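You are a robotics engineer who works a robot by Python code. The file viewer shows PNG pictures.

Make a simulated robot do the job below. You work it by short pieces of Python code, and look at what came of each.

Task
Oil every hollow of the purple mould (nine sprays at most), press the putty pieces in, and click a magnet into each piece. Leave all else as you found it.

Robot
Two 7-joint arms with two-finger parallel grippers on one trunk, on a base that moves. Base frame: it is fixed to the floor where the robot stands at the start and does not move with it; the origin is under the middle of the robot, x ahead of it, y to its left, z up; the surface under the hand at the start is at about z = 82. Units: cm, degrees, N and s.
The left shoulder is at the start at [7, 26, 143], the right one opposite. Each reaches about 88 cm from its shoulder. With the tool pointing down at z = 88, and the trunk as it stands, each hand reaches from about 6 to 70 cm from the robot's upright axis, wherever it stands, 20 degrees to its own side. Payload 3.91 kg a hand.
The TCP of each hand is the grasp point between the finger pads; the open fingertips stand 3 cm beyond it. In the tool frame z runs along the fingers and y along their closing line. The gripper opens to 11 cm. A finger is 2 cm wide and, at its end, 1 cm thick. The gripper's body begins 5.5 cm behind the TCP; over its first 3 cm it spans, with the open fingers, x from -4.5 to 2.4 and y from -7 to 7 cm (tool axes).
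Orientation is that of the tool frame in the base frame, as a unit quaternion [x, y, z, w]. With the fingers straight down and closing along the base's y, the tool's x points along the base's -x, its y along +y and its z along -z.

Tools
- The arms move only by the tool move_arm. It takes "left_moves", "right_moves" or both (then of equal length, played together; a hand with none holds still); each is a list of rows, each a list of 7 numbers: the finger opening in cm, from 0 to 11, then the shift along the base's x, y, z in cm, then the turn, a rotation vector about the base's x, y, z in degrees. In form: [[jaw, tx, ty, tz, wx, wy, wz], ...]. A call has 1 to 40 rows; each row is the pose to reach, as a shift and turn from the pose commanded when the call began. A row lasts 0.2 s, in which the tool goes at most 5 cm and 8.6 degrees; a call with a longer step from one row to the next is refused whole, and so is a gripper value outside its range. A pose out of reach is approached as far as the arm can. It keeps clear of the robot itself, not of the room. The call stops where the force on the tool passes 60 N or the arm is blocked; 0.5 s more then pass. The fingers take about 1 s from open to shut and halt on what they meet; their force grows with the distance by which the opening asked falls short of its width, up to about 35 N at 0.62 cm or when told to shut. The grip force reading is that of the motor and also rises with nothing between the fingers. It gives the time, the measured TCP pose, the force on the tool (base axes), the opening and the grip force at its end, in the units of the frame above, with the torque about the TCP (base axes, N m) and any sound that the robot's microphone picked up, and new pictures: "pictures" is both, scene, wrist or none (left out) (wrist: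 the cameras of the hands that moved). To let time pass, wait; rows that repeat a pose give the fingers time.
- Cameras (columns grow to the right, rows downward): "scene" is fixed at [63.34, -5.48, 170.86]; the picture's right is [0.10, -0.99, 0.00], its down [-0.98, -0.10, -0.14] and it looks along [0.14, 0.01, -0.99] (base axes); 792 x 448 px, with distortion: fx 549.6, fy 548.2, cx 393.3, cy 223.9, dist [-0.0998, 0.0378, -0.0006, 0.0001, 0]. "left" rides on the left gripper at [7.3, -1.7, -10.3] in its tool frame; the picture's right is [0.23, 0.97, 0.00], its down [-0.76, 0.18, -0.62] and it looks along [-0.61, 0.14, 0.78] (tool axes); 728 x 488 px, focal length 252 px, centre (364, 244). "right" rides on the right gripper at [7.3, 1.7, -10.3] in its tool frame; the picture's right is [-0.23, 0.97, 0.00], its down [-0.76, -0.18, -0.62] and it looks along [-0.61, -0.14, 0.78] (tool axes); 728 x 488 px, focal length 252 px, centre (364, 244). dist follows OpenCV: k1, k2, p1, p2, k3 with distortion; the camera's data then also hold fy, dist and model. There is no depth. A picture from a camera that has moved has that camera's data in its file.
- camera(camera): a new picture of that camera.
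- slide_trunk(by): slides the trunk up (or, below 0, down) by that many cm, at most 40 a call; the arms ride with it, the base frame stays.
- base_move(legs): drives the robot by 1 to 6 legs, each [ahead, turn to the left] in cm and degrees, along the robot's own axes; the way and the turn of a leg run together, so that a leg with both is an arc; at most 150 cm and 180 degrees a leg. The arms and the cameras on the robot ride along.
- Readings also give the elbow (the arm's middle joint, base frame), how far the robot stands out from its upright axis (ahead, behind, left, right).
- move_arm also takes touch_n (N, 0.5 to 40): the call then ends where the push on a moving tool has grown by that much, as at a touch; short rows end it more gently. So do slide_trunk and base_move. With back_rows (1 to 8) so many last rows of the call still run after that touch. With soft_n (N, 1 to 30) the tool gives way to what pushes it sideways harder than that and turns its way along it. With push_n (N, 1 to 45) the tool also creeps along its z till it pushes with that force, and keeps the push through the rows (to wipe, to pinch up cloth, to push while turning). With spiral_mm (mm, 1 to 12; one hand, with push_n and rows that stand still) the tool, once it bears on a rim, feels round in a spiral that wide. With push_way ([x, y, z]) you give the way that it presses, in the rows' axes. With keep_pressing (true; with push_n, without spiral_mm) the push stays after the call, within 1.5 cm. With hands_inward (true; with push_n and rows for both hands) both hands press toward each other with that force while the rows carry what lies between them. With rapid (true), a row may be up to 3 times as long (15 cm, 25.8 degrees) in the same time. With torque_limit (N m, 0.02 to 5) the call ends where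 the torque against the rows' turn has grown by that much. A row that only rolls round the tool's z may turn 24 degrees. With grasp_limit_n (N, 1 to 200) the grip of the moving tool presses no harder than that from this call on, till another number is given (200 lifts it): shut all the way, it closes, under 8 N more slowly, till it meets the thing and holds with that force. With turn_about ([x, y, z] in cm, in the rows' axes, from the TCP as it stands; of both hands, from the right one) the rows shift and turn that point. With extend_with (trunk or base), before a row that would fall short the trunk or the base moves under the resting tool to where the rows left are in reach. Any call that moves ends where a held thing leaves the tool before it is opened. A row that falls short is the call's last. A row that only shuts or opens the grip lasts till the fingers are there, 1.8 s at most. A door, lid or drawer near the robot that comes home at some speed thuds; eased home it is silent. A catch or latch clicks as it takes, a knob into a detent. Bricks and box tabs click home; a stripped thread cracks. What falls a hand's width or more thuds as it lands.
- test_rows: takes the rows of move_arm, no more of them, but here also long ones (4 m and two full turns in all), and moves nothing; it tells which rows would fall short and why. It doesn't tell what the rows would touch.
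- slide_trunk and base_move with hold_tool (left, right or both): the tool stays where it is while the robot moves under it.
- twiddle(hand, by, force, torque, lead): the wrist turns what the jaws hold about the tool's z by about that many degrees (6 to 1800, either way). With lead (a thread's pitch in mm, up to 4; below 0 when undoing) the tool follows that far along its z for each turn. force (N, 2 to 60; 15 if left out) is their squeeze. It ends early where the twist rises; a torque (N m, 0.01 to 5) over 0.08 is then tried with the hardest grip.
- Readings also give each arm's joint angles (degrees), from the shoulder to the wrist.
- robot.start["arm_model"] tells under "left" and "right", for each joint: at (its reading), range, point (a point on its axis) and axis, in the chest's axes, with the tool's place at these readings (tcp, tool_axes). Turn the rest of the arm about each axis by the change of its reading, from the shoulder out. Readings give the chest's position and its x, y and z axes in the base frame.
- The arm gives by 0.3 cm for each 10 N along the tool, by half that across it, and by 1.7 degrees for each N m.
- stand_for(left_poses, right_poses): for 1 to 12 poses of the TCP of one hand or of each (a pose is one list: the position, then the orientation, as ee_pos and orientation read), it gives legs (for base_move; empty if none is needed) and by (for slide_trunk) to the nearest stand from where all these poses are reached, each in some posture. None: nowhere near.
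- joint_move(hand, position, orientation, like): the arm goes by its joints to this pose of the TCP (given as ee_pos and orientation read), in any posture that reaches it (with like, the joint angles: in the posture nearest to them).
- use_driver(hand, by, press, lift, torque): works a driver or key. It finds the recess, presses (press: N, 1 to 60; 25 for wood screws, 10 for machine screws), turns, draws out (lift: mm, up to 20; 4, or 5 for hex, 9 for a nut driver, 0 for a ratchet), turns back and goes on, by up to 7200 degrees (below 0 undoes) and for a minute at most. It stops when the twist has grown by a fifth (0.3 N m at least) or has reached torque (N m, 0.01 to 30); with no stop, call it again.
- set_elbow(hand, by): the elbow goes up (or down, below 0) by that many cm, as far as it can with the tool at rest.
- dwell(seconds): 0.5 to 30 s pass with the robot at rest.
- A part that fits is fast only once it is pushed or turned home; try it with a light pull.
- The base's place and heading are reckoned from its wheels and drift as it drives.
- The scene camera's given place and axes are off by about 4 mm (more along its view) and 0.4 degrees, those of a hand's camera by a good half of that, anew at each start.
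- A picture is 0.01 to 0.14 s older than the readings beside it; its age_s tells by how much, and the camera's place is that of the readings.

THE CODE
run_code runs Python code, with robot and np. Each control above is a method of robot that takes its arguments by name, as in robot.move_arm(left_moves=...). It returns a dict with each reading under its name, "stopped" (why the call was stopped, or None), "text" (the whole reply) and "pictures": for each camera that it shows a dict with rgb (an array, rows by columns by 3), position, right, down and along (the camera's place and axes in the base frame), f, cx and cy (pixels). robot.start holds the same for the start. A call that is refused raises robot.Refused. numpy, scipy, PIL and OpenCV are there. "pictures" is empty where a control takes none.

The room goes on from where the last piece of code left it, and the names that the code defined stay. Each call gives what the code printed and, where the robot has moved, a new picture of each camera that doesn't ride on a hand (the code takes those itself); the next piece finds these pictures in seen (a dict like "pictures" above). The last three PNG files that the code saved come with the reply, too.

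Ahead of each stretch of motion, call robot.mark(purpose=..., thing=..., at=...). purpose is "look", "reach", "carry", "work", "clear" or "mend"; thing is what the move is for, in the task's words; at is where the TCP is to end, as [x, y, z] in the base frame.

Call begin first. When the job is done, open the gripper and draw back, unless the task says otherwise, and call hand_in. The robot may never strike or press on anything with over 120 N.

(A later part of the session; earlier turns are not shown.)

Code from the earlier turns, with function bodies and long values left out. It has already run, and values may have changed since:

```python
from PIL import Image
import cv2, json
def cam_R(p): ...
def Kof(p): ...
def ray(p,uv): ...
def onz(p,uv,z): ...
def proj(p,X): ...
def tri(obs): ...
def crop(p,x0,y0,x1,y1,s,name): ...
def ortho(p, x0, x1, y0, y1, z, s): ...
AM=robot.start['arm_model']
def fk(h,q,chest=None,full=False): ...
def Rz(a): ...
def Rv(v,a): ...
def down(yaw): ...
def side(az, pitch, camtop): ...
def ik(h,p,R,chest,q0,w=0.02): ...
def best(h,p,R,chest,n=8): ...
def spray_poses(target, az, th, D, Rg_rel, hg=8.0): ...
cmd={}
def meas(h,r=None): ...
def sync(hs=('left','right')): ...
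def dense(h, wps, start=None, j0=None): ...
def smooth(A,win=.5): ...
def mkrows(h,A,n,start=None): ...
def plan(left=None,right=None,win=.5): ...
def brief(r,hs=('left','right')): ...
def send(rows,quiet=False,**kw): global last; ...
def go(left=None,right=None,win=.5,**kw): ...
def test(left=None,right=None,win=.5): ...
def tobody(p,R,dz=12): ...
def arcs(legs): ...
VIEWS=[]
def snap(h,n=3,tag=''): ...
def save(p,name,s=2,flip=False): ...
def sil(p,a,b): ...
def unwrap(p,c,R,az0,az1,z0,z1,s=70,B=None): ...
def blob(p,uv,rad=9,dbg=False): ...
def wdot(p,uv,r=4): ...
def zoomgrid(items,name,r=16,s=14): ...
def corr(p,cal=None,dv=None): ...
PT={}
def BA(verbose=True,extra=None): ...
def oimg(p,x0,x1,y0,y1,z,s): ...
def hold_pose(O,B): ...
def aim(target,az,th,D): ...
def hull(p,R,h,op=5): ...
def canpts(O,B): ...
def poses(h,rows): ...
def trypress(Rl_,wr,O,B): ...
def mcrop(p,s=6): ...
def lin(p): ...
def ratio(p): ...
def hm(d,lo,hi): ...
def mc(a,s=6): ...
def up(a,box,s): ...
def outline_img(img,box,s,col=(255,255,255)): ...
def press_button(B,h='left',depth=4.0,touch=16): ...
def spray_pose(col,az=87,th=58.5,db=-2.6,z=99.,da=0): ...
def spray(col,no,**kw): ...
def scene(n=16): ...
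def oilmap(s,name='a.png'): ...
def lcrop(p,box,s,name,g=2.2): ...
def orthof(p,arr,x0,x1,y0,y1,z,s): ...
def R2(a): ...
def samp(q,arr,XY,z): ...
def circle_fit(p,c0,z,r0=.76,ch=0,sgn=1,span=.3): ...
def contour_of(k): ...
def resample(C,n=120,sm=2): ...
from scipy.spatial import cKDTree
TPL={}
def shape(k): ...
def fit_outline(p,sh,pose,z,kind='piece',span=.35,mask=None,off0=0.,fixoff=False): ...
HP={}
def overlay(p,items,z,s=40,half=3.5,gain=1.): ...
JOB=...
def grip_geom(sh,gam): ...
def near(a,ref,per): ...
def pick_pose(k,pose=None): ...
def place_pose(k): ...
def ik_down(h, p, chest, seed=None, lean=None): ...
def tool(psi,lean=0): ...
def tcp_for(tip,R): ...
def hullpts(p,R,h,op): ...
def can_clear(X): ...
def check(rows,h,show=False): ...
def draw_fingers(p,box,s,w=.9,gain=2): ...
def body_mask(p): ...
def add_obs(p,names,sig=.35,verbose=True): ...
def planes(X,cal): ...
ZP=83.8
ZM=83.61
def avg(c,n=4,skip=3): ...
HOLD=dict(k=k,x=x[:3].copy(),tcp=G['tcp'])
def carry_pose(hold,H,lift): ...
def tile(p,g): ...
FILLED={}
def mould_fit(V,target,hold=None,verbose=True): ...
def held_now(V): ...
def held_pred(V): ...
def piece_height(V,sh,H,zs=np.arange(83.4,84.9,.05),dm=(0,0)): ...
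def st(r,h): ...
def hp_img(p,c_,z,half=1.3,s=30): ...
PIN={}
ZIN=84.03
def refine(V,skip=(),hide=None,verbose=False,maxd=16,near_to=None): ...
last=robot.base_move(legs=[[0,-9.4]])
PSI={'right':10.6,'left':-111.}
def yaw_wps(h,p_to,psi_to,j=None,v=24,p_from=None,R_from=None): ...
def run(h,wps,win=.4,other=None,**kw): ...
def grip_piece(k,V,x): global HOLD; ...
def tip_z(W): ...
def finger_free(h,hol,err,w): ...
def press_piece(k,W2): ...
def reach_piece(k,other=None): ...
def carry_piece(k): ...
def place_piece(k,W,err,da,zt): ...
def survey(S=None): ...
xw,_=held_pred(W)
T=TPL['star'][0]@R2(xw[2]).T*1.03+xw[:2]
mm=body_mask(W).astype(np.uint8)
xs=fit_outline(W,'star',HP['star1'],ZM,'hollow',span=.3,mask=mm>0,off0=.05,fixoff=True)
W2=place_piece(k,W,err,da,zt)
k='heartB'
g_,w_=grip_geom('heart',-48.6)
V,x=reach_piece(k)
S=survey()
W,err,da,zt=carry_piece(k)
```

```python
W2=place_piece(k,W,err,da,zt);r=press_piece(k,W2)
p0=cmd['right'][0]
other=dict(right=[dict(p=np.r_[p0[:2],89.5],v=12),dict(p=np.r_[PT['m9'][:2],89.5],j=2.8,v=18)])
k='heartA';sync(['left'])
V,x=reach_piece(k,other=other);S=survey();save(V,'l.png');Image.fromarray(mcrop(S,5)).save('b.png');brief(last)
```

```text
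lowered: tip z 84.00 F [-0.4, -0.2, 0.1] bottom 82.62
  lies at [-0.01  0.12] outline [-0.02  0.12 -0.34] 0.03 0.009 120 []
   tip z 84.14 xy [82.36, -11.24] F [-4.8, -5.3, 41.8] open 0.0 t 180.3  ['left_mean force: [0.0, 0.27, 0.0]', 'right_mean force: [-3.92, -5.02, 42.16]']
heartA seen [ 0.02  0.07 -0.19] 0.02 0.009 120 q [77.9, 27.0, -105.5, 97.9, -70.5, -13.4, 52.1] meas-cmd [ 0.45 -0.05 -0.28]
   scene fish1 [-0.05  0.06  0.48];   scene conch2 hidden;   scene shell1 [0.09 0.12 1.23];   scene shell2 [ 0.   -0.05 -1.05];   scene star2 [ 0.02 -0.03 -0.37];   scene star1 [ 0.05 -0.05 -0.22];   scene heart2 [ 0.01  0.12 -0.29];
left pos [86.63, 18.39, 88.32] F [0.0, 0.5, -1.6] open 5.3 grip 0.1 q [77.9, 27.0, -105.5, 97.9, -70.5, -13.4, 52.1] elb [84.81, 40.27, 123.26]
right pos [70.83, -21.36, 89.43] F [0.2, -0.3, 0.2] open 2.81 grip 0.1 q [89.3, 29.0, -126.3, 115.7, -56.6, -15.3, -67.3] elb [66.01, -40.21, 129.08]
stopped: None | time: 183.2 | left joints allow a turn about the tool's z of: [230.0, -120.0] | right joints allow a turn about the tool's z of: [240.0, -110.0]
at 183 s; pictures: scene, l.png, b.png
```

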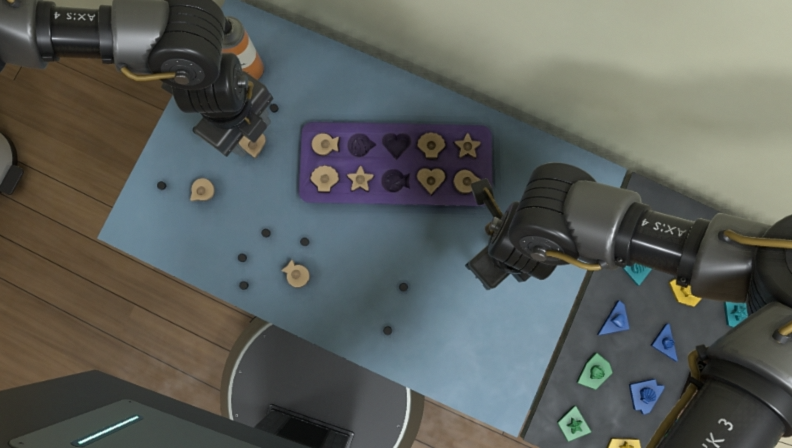

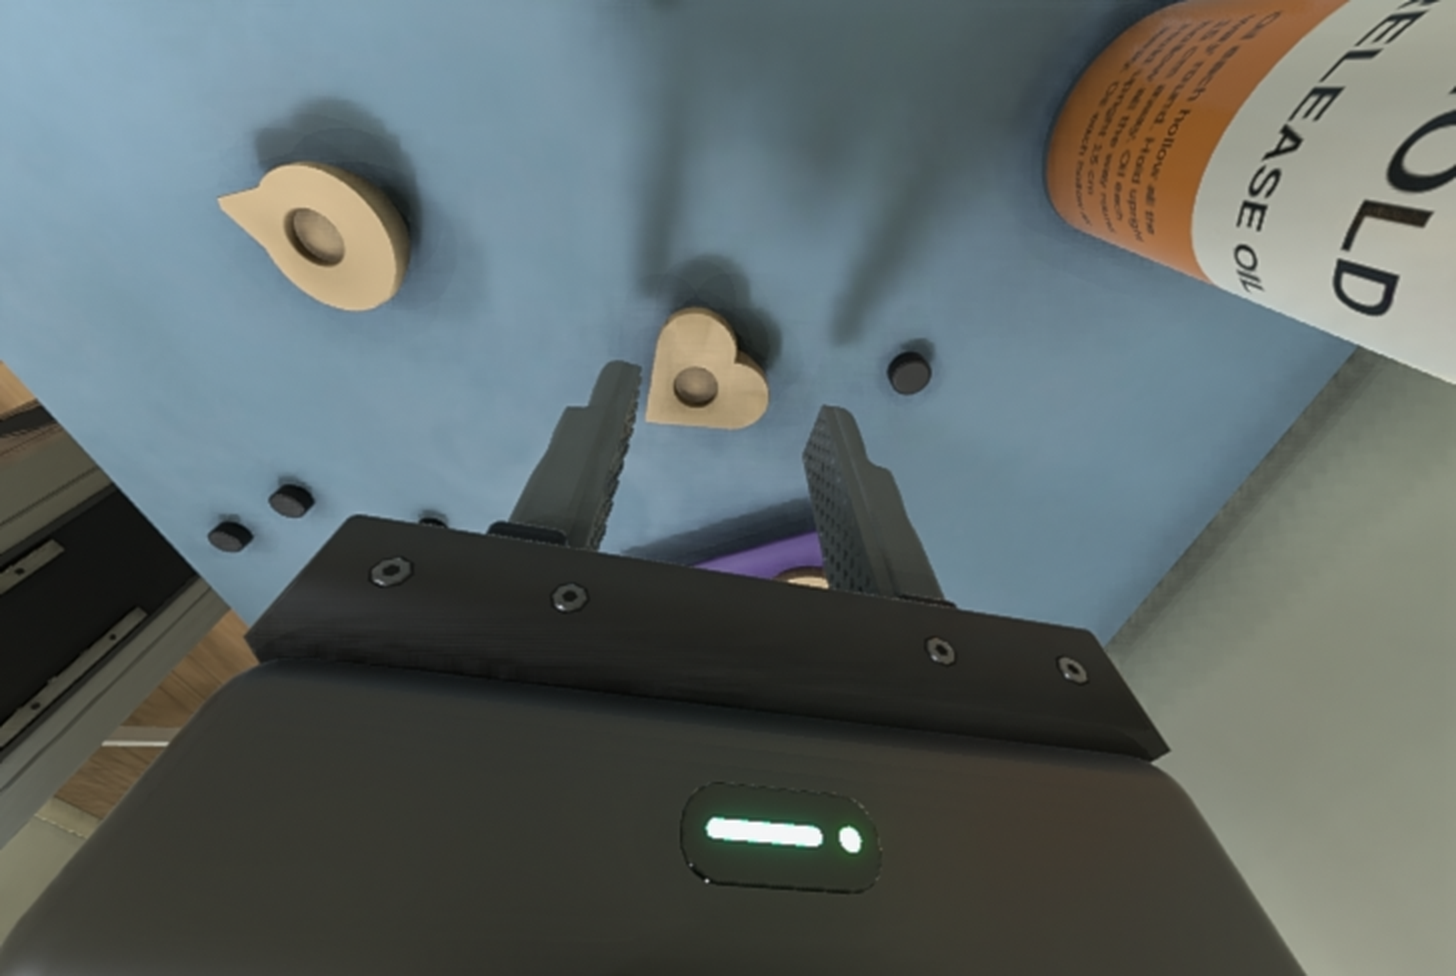

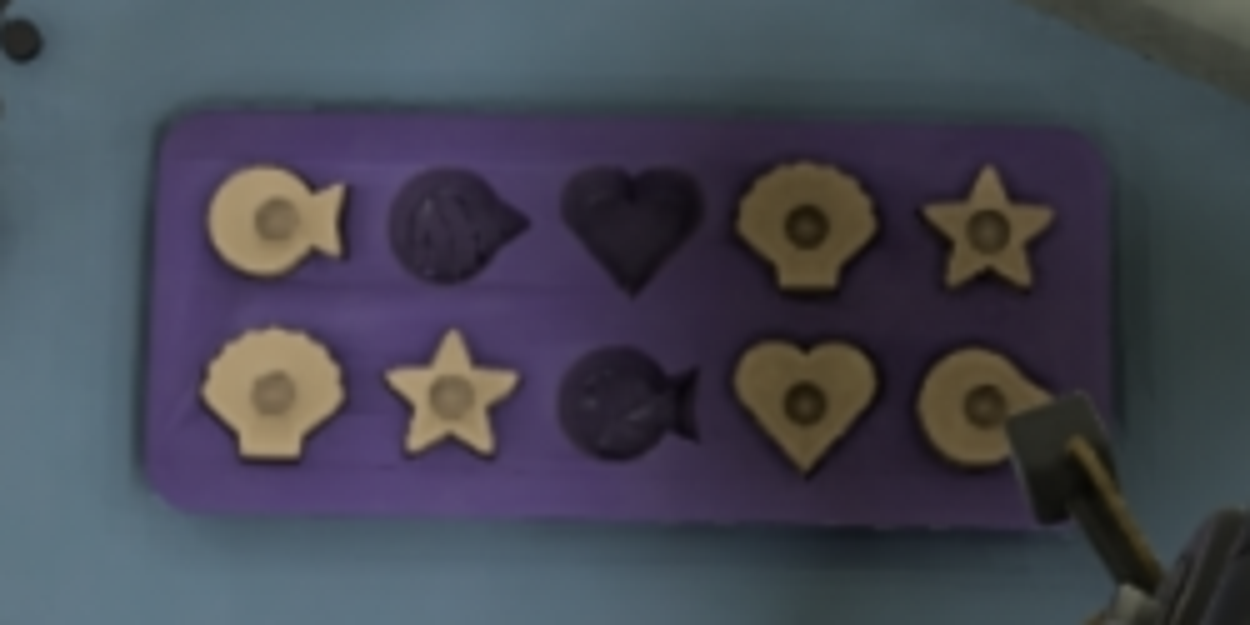

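```python
grip_piece(k,V,x);save(HOLD['G'],'l.png');W,err,da,zt=carry_piece(k);save(W,'r.png')
```

```text
gripped 3.96 of 3.95 force 10.0 moved [ 0.02 -0.06  0.31] 0.02 0.009 104 tip z 83.43
  hover: features 3 shift [-0.04  0.17 -0.06] slip [ 0. -0.] err [-0.01 -0.01] 0.2 open 3.96 q [79.3, -11.9, -110.5, 52.3, -69.1, 2.6, 35.1]
at 188 s; pictures: scene, l.png, r.png
```

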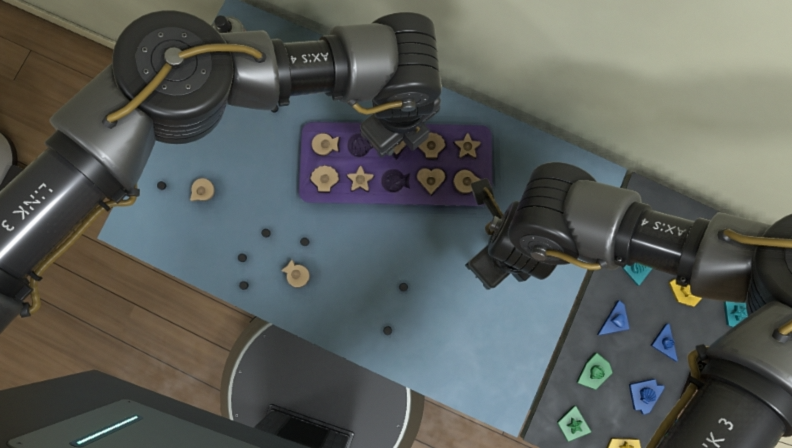

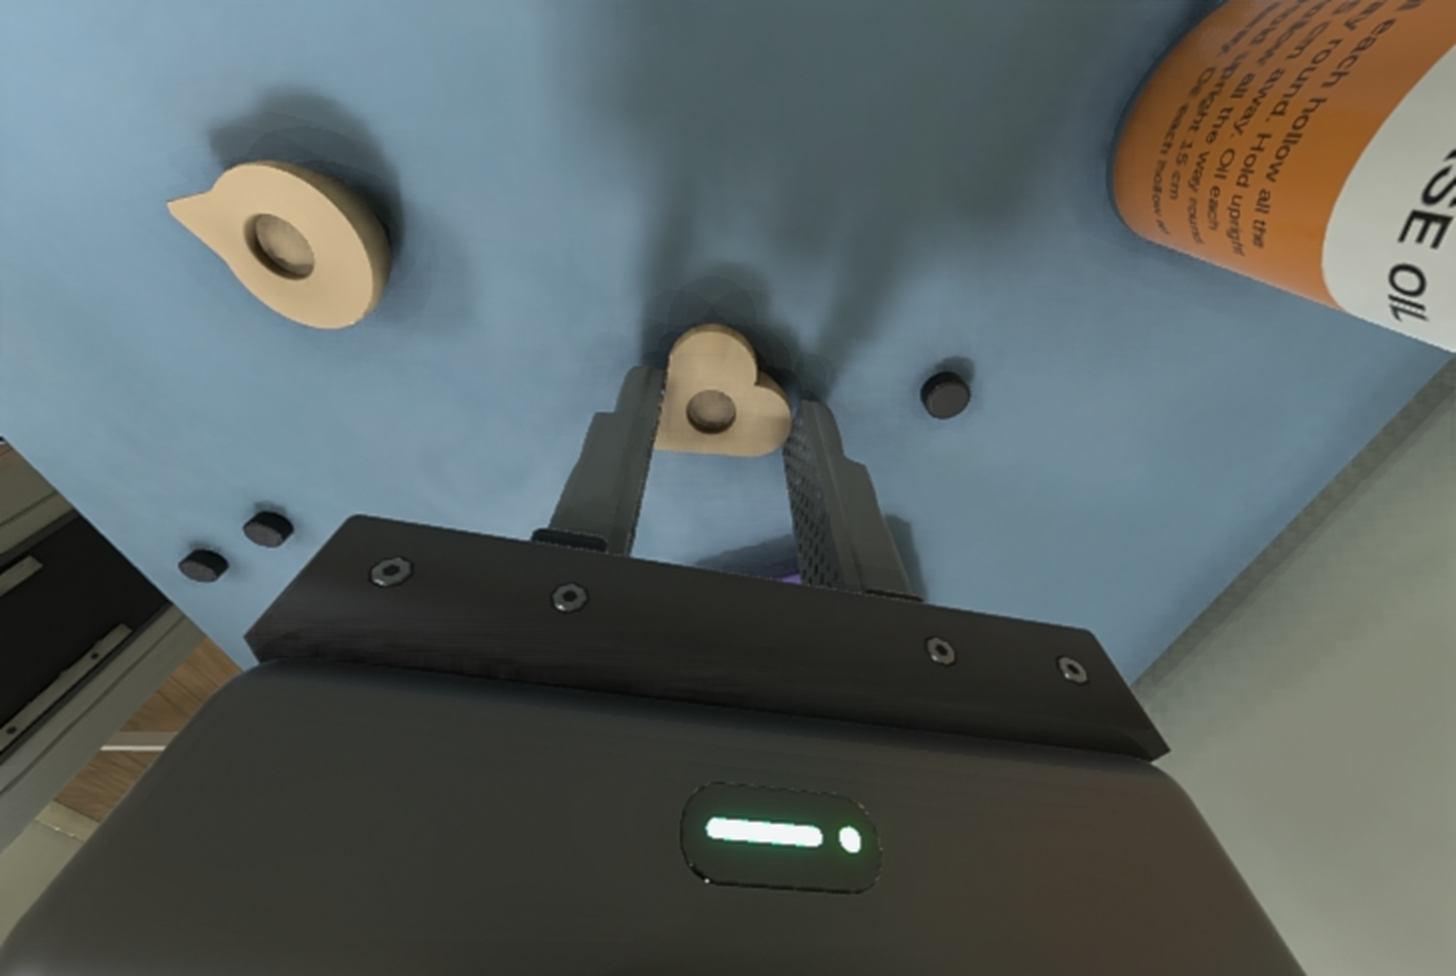

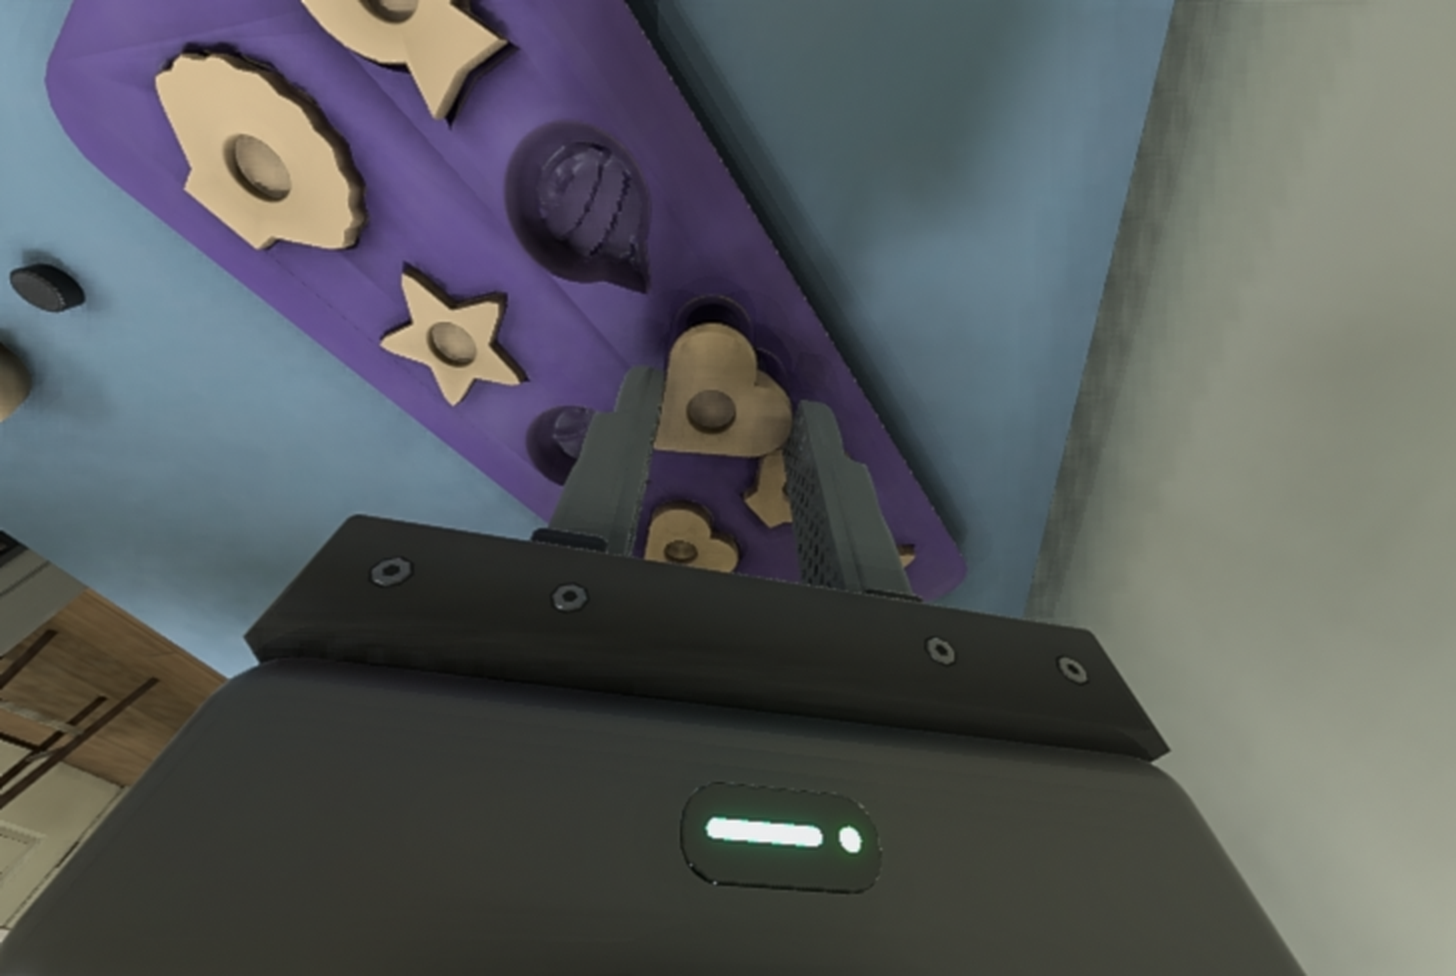

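```python
import inspect
print(k, err, da, zt)
W2=place_piece(k,W,err,da,zt); r=press_piece(k,W2)
print(FILLED)
```

```text
heartA [-0.01201382 -0.00792765] 0.2118015854004227 86.08495961979322
  lowered: tip z 83.83 F [-0.3, -0.6, -0.4] bottom 82.43
  lies at [0.01 0.04] outline [ 0.01  0.03 -0.49] 0.03 0.01 118 []
   tip z 84.10 xy [87.88, -4.82] F [-0.2, 3.2, 35.1] open 0.01 t 192.7  ['left_mean force: [0.7, 3.02, 35.63]', 'right_mean force: [0.43, 0.3, -0.47]']
{'fish1': 'fishA', 'conch2': 'conchB', 'shell1': 'shellB', 'shell2': 'shellA', 'star2': 'starB', 'star1': 'starA', 'heart2': 'heartB', 'heart1': 'heartA'}
at 193 s; pictures: scene
```

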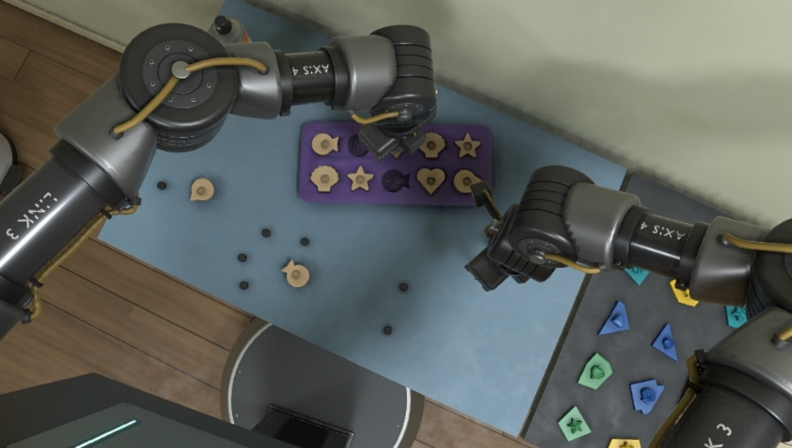

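```python
k='conchA'
V,x=reach_piece(k); S=survey()
```

```text
conchA seen [-0.01 -0.07  0.77] -0.01 0.016 115 q [84.2, 35.3, -122.9, 122.6, -60.2, -23.0, -10.5] meas-cmd [ 0.06 -0.12  0.23]
   scene fish1 [-0.05  0.06  0.5 ];   scene conch2 hidden;   scene shell1 [0.09 0.11 1.4 ];   scene shell2 [ 0.01 -0.05 -1.  ];   scene star2 [ 0.02 -0.03 -0.41];   scene star1 hidden;   scene heart2 [ 0.01  0.12 -0.39];   scene heart1 [0.04 0.03 0.45];
at 196 s; pictures: scene
```

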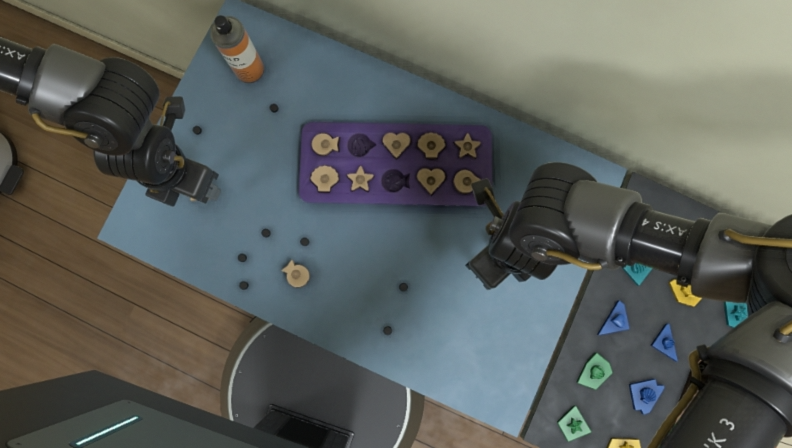

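```python
grip_piece(k,V,x); W,err,da,zt=carry_piece(k); save(W,'hover.png')
```

```text
gripped 3.68 of 3.71 force 9.4 moved [-0.06  0.04  2.2 ] 0.06 0.029 90 tip z 83.19
  hover: features 4 shift [-0.05  0.03 -0.03] slip [-0.  0.] err [ 0.17 -0.12] 0.3 open 3.68 q [78.9, 0.3, -106.3, 71.1, -71.3, -5.2, 113.7]
at 203 s; pictures: scene, hover.png
```

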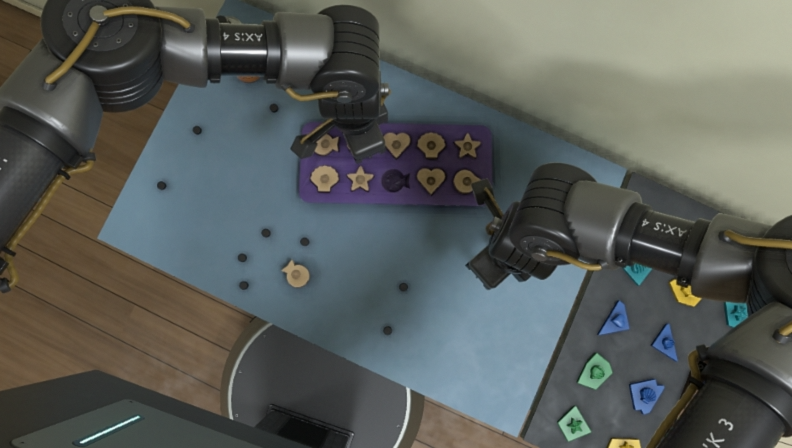

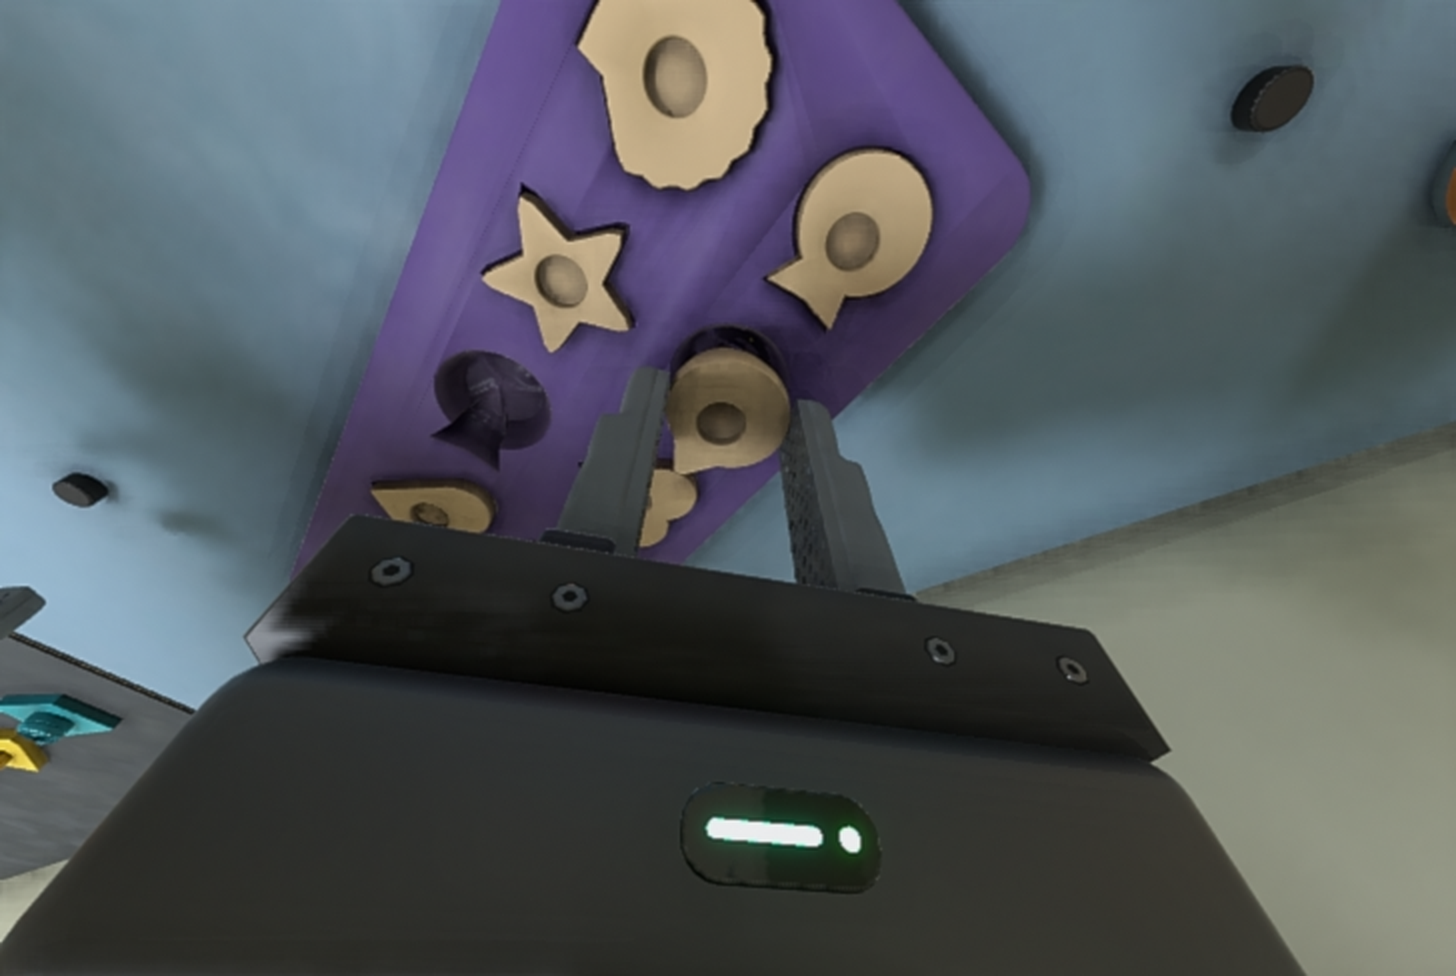

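```python
W2=place_piece(k,W,err,da,zt); r=press_piece(k,W2)
k='fishB'
V,x=reach_piece(k); S=survey()
```

```text
lowered: tip z 84.22 F [0.0, -0.1, -0.1] bottom 83.14
  lies at [ 0.06 -0.02] outline [ 0.08 -0.04 -1.29] 0.01 0.01 120 []
   tip z 84.06 xy [87.4, 0.87] F [-1.9, 5.4, 38.8] open 0.0 t 207.5  ['left_mean force: [-0.57, 5.55, 38.71]', 'right_mean force: [-0.02, 0.03, -0.43]']
Traceback (most recent call last):
  File "code74", line 3, in <module>
    V,x=reach_piece(k); S=survey()
        ~~~~~~~~~~~^^^
  File "code60", line 9, in reach_piece
    r=run(h,wps,other=other);PSI[h]=psi
  File "code58", line 18, in run
    t=robot.test_rows(**rows)['text'];assert 'every row' in t,t
                                             ^^^^^^^^^^^^^^^^
AssertionError: left hand would fall short: row 8, 9, 10 (row 8: joint 5, 7 at its end (1 is at the shoulder); short by 2.3 cm and 2.0 degrees; another posture of the arm reaches the last pose; with extend_with the robot looks for a place from which the rows are in reach)
at 208 s; pictures: scene
```

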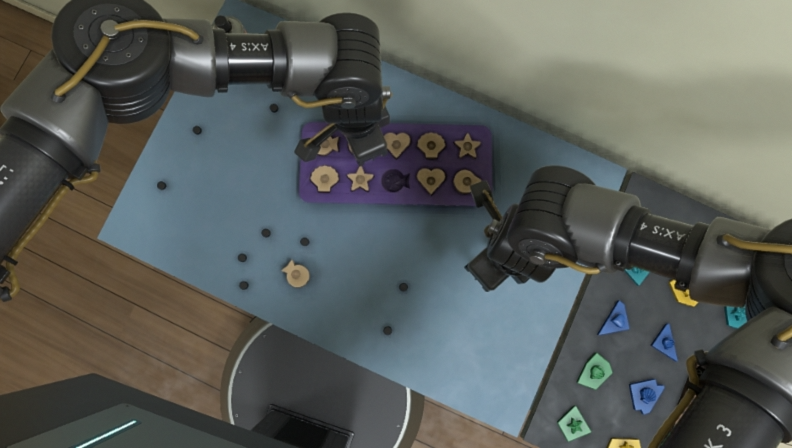

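```python
print(AM['left']['range'])
h='left'
for gam in (0,-15,-25,-32):
    JOB['fishB']=('left','fish2',gam,-38+gam,-138)
    g,psi,w,x_=pick_pose('fishB');p0=cmd[h][0];hov=np.r_[g,ZP+4.8];zt_=hov[2]+.8;pf=np.r_[p0[:2],zt_]
    wps=[dict(p=pf,v=12)]+yaw_wps(h,np.r_[g,hov[2]+.8],psi,j=w+1.4,p_from=pf)+[dict(p=hov,v=8),dict(p=hov-[0,0,2.4],v=8)]
    rows=plan(left=wps,win=.4)
    print(gam,g.round(2),round(psi),round(w,2),robot.test_rows(**rows)['text'][:250])
```

```text
[[-66.0, 170.0], [-23.0, 147.0], [-147.0, 147.0], [2.0, 144.0], [-84.0, 84.0], [-115.0, 115.0], [-172.0, 172.0]]
0 [65.28  9.04] -38 4.24 left hand would fall short: row 8, 9, 10, 11 (row 8: joint 5, 7 at its end (1 is at the shoulder); short by 3.7 cm and 4.0 degrees; another posture of the arm reaches the last pose; with extend_with the robot looks for a place from which the rows are
-15 [65.42  9.03] -53 4.43 every row is in reach
-25 [65.48  8.97] -63 4.44 every row is in reach
-32 [65.49  8.92] -70 4.42 every row is in reach
at 208 s; pictures: scene
```

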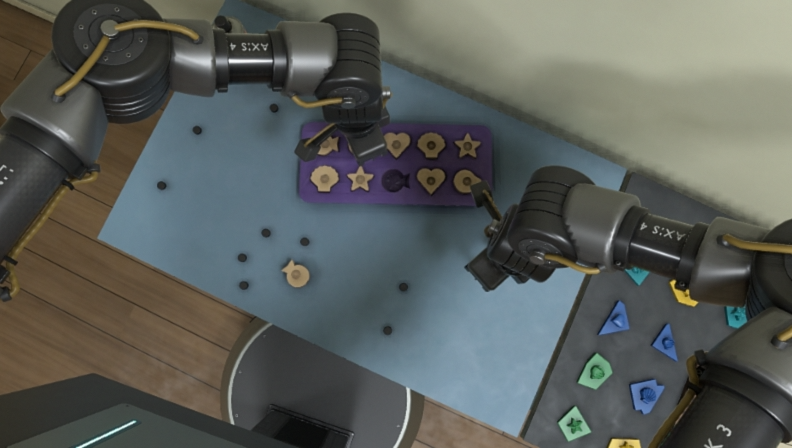

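```python
for gam in (90,105,118):
    JOB['fishB']=('left','fish2',gam,-218+gam,-138)
    g,psi,w,x_=pick_pose('fishB');p0=cmd[h][0];hov=np.r_[g,ZP+4.8];zt_=hov[2]+.8;pf=np.r_[p0[:2],zt_]
    wps=[dict(p=pf,v=12)]+yaw_wps(h,np.r_[g,hov[2]+.8],psi,j=w+1.4,p_from=pf)+[dict(p=hov,v=8),dict(p=hov-[0,0,2.4],v=8),dict(p=hov+[0,0,1],v=12)]
    q=np.r_[HP['fish2'][:2],89.5]
    wps+=[dict(p=(q+hov)/2,R=tool(psi-69),v=24,w=41),dict(p=q,R=tool(psi-138),v=24,w=41),dict(p=q-[0,0,4])]
    rows=plan(left=wps,win=.4)
    F=np.array([(x,s*y,3) for x in np.linspace(-1.1,1.1,7) for s in(-1,1) for y in np.linspace(w/2,w/2+1.45,5)])@tool(psi-138).T
    F=F[:,:2]+HP['fish2'][:2]+R2(-138)@(g-x_[:2])
    d=min(cKDTree(TPL[shape(k2)][0]@R2(HP[k2][2]).T+HP[k2][:2]).query(F)[0].min() for k2 in FILLED)
    print(gam,g.round(2),round(psi),round(w,2),'finger gap',round(d,2),len(rows['left_moves']),robot.test_rows(**rows)['text'][:250])
```

```text
90 [65.07  8.76] -128 3.55 finger gap 0.6 34 left hand would fall short: row 29, 30, 31, 32, 33, 34 (row 29: joint 5, 7 at its end (1 is at the shoulder); short by 0.4 cm and 132.0 degrees; another posture of the arm reaches the last pose; with extend_with the robot looks for a place from which
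105 [65.06  8.76] -113 3.54 finger gap 0.45 32 left hand would fall short: row 29, 30, 31, 32 (row 29: joint 5, 7 at its end (1 is at the shoulder); short by 0.4 cm and 124.0 degrees; another posture of the arm reaches the last pose; with extend_with the robot looks for a place from which the row
118 [65.04  8.76] -100 3.52 finger gap 0.94 31 every row is in reach
at 208 s; pictures: scene
```

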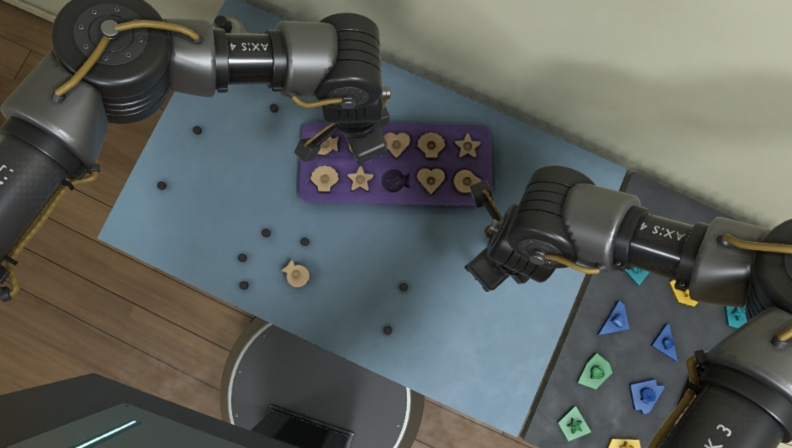

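```python
JOB['fishB']=('left','fish2',118,-100,-138)
k='fishB'
V,x=reach_piece(k); S=survey()
```

```text
fishB seen [-0.03 -0.08 -0.61] 0.01 0.009 120 q [80.1, -2.3, -119.3, 122.5, -70.2, -23.7, 126.6] meas-cmd [ 0.09 -0.07  0.19]
   scene fish1 [-0.05  0.06  0.45];   scene conch2 hidden;   scene shell1 [0.09 0.12 1.38];   scene shell2 [ 0.   -0.05 -1.05];   scene star2 [ 0.02 -0.03 -0.36];   scene star1 hidden;   scene heart2 hidden;   scene heart1 [0.03 0.04 0.48];   scene conch1 [ 0.05 -0.02  0.08];
at 210 s; pictures: scene
```

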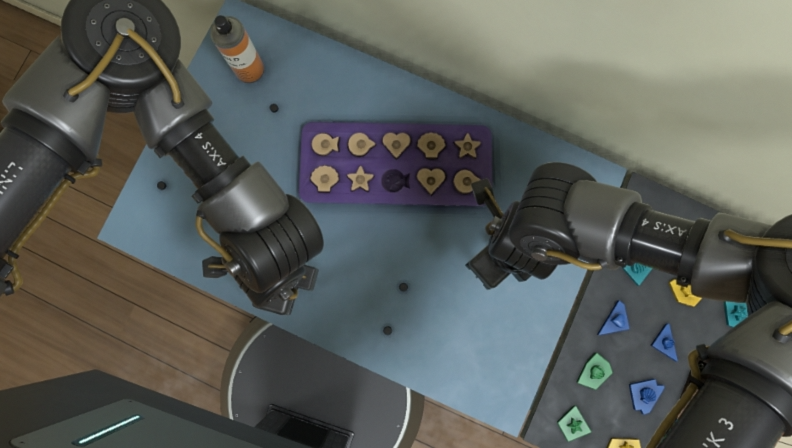

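```python
A=hullpts(np.r_[HP['fish2'][:2],87.],tool(-238),'left',4);B=hullpts(*cmd['right'],'right',2.8)
gap=cKDTree(A).query(B)[0].min();print('gap between hands',gap)
assert gap>2.5
grip_piece(k,V,x); W,err,da,zt=carry_piece(k); save(W,'hover.png')
```

```text
gap between hands 4.644310871601107
  gripped 3.49 of 3.52 force 9.9 moved [-0.04  0.01  0.33] 0.0 0.01 94 tip z 83.12
  hover: features 4 shift [ 0.09  0.06 -0.21] slip [-0.01 -0.  ] err [-0.27  0.22] -0.1 open 3.49 q [85.1, -12.2, -121.7, 72.7, -59.2, 3.6, -47.7]
at 217 s; pictures: scene, hover.png
```

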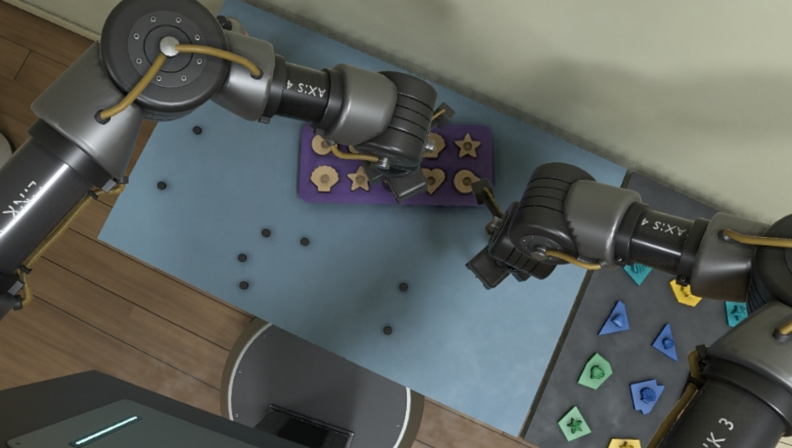

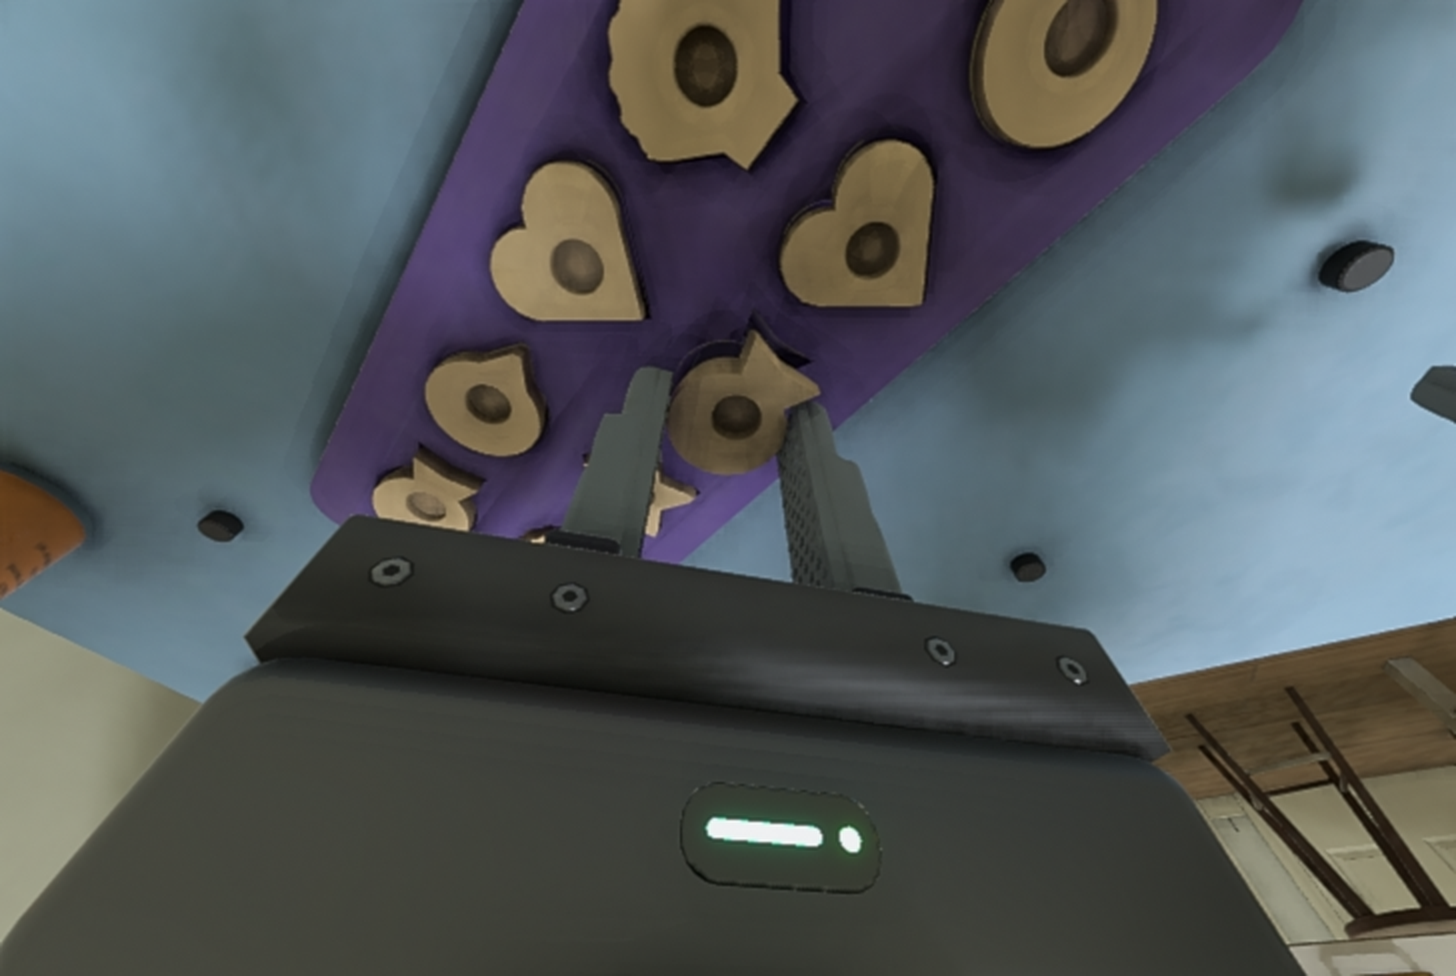

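```python
W2=place_piece(k,W,err,da,zt); r=press_piece(k,W2)
print(PSI, {k_:np.round(v,2).tolist() for k_,v in PT.items() if k_[0]=='m'})
Vr=snap('right',4,'wait m9');save(Vr,'r.png')
```

```text
lowered: tip z 83.85 F [0.1, -0.3, 0.4] bottom 82.83
  lies at [ 0.04 -0.05] outline [ 0.03 -0.05 -0.42] 0.01 0.011 119 []
   tip z 84.08 xy [81.94, -5.26] F [-2.3, 3.2, 36.8] open 0.0 t 222.3  ['left_mean force: [-1.08, 2.2, 36.07]', 'right_mean force: [-0.08, -0.06, 0.14]']
{'right': np.float64(226.8889155918605), 'left': np.float64(-237.98574231727656)} {'m0': [92.87, 16.4, 82.36], 'm1': [87.88, 28.96, 82.36], 'm2': [77.83, 33.56, 82.36], 'm3': [71.58, 15.0, 82.36], 'm4': [70.73, 8.53, 82.37], 'm5': [67.17, 18.37, 82.36], 'm6': [62.75, 17.54, 82.37], 'm7': [64.94, -8.1, 82.37], 'm8': [57.85, -6.17, 82.36], 'm9': [70.83, -21.27, 82.36]}
at 222 s; pictures: scene, r.png
```

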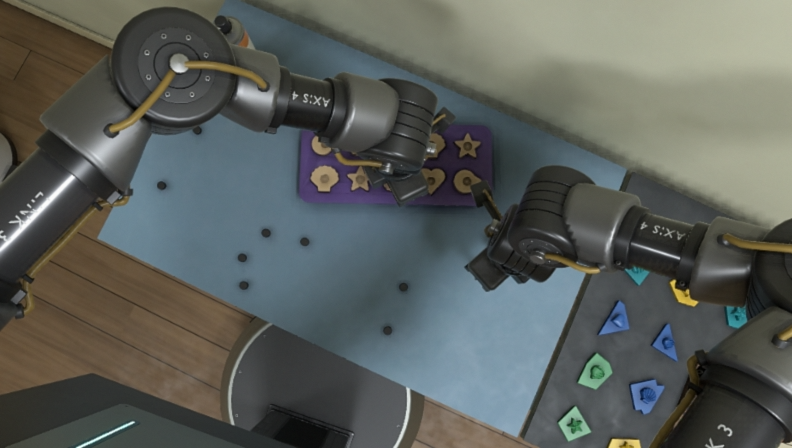

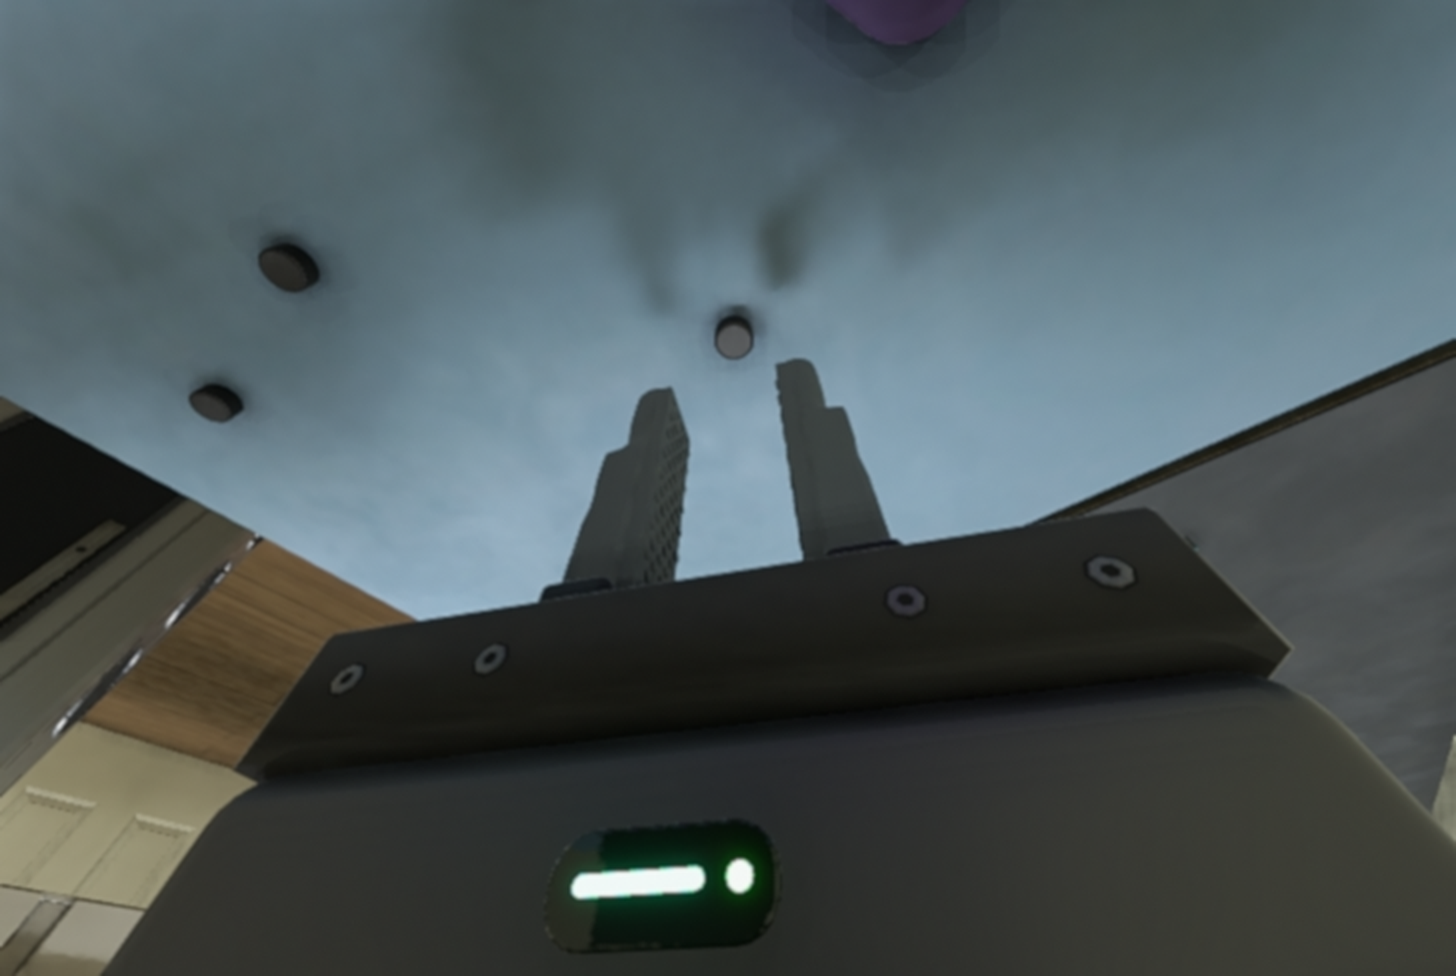

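```python
from PIL import Image
tiles=[]
for mk in ['m%d'%i for i in range(10)]:
    c=[]
    for i,V_ in enumerate(VIEWS):
        try: q=corr(V_)
        except Exception: continue
        d=np.linalg.norm(q['position']-PT[mk]);dep=(PT[mk]-q['position'])@q['along']
        if dep<3: continue
        uv=proj(q,PT[mk])
        if 25<uv[0]<700 and 25<uv[1]<300 and not body_mask(V_)[int(uv[1]),int(uv[0])]: c.append((dep*(1 if V_['hand']=='left' else 1.4),i,uv))
    c.sort(key=lambda a:a[0])
    row=[]
    for d,i,uv in c[:3]:
        u,v=int(uv[0]),int(uv[1]);t=np.clip(VIEWS[i]['rgb'][v-24:v+24,u-24:u+24].astype(float)*1.6,0,255).astype(np.uint8)
        row.append(cv2.resize(t,(192,192),interpolation=cv2.INTER_CUBIC))
    while len(row)<3: row.append(np.zeros((192,192,3),np.uint8))
    tiles.append(np.vstack(row))
Image.fromarray(np.hstack(tiles)).save('mags.png')
print(len(VIEWS))
```

```text
84
at 222 s; pictures: mags.png
```

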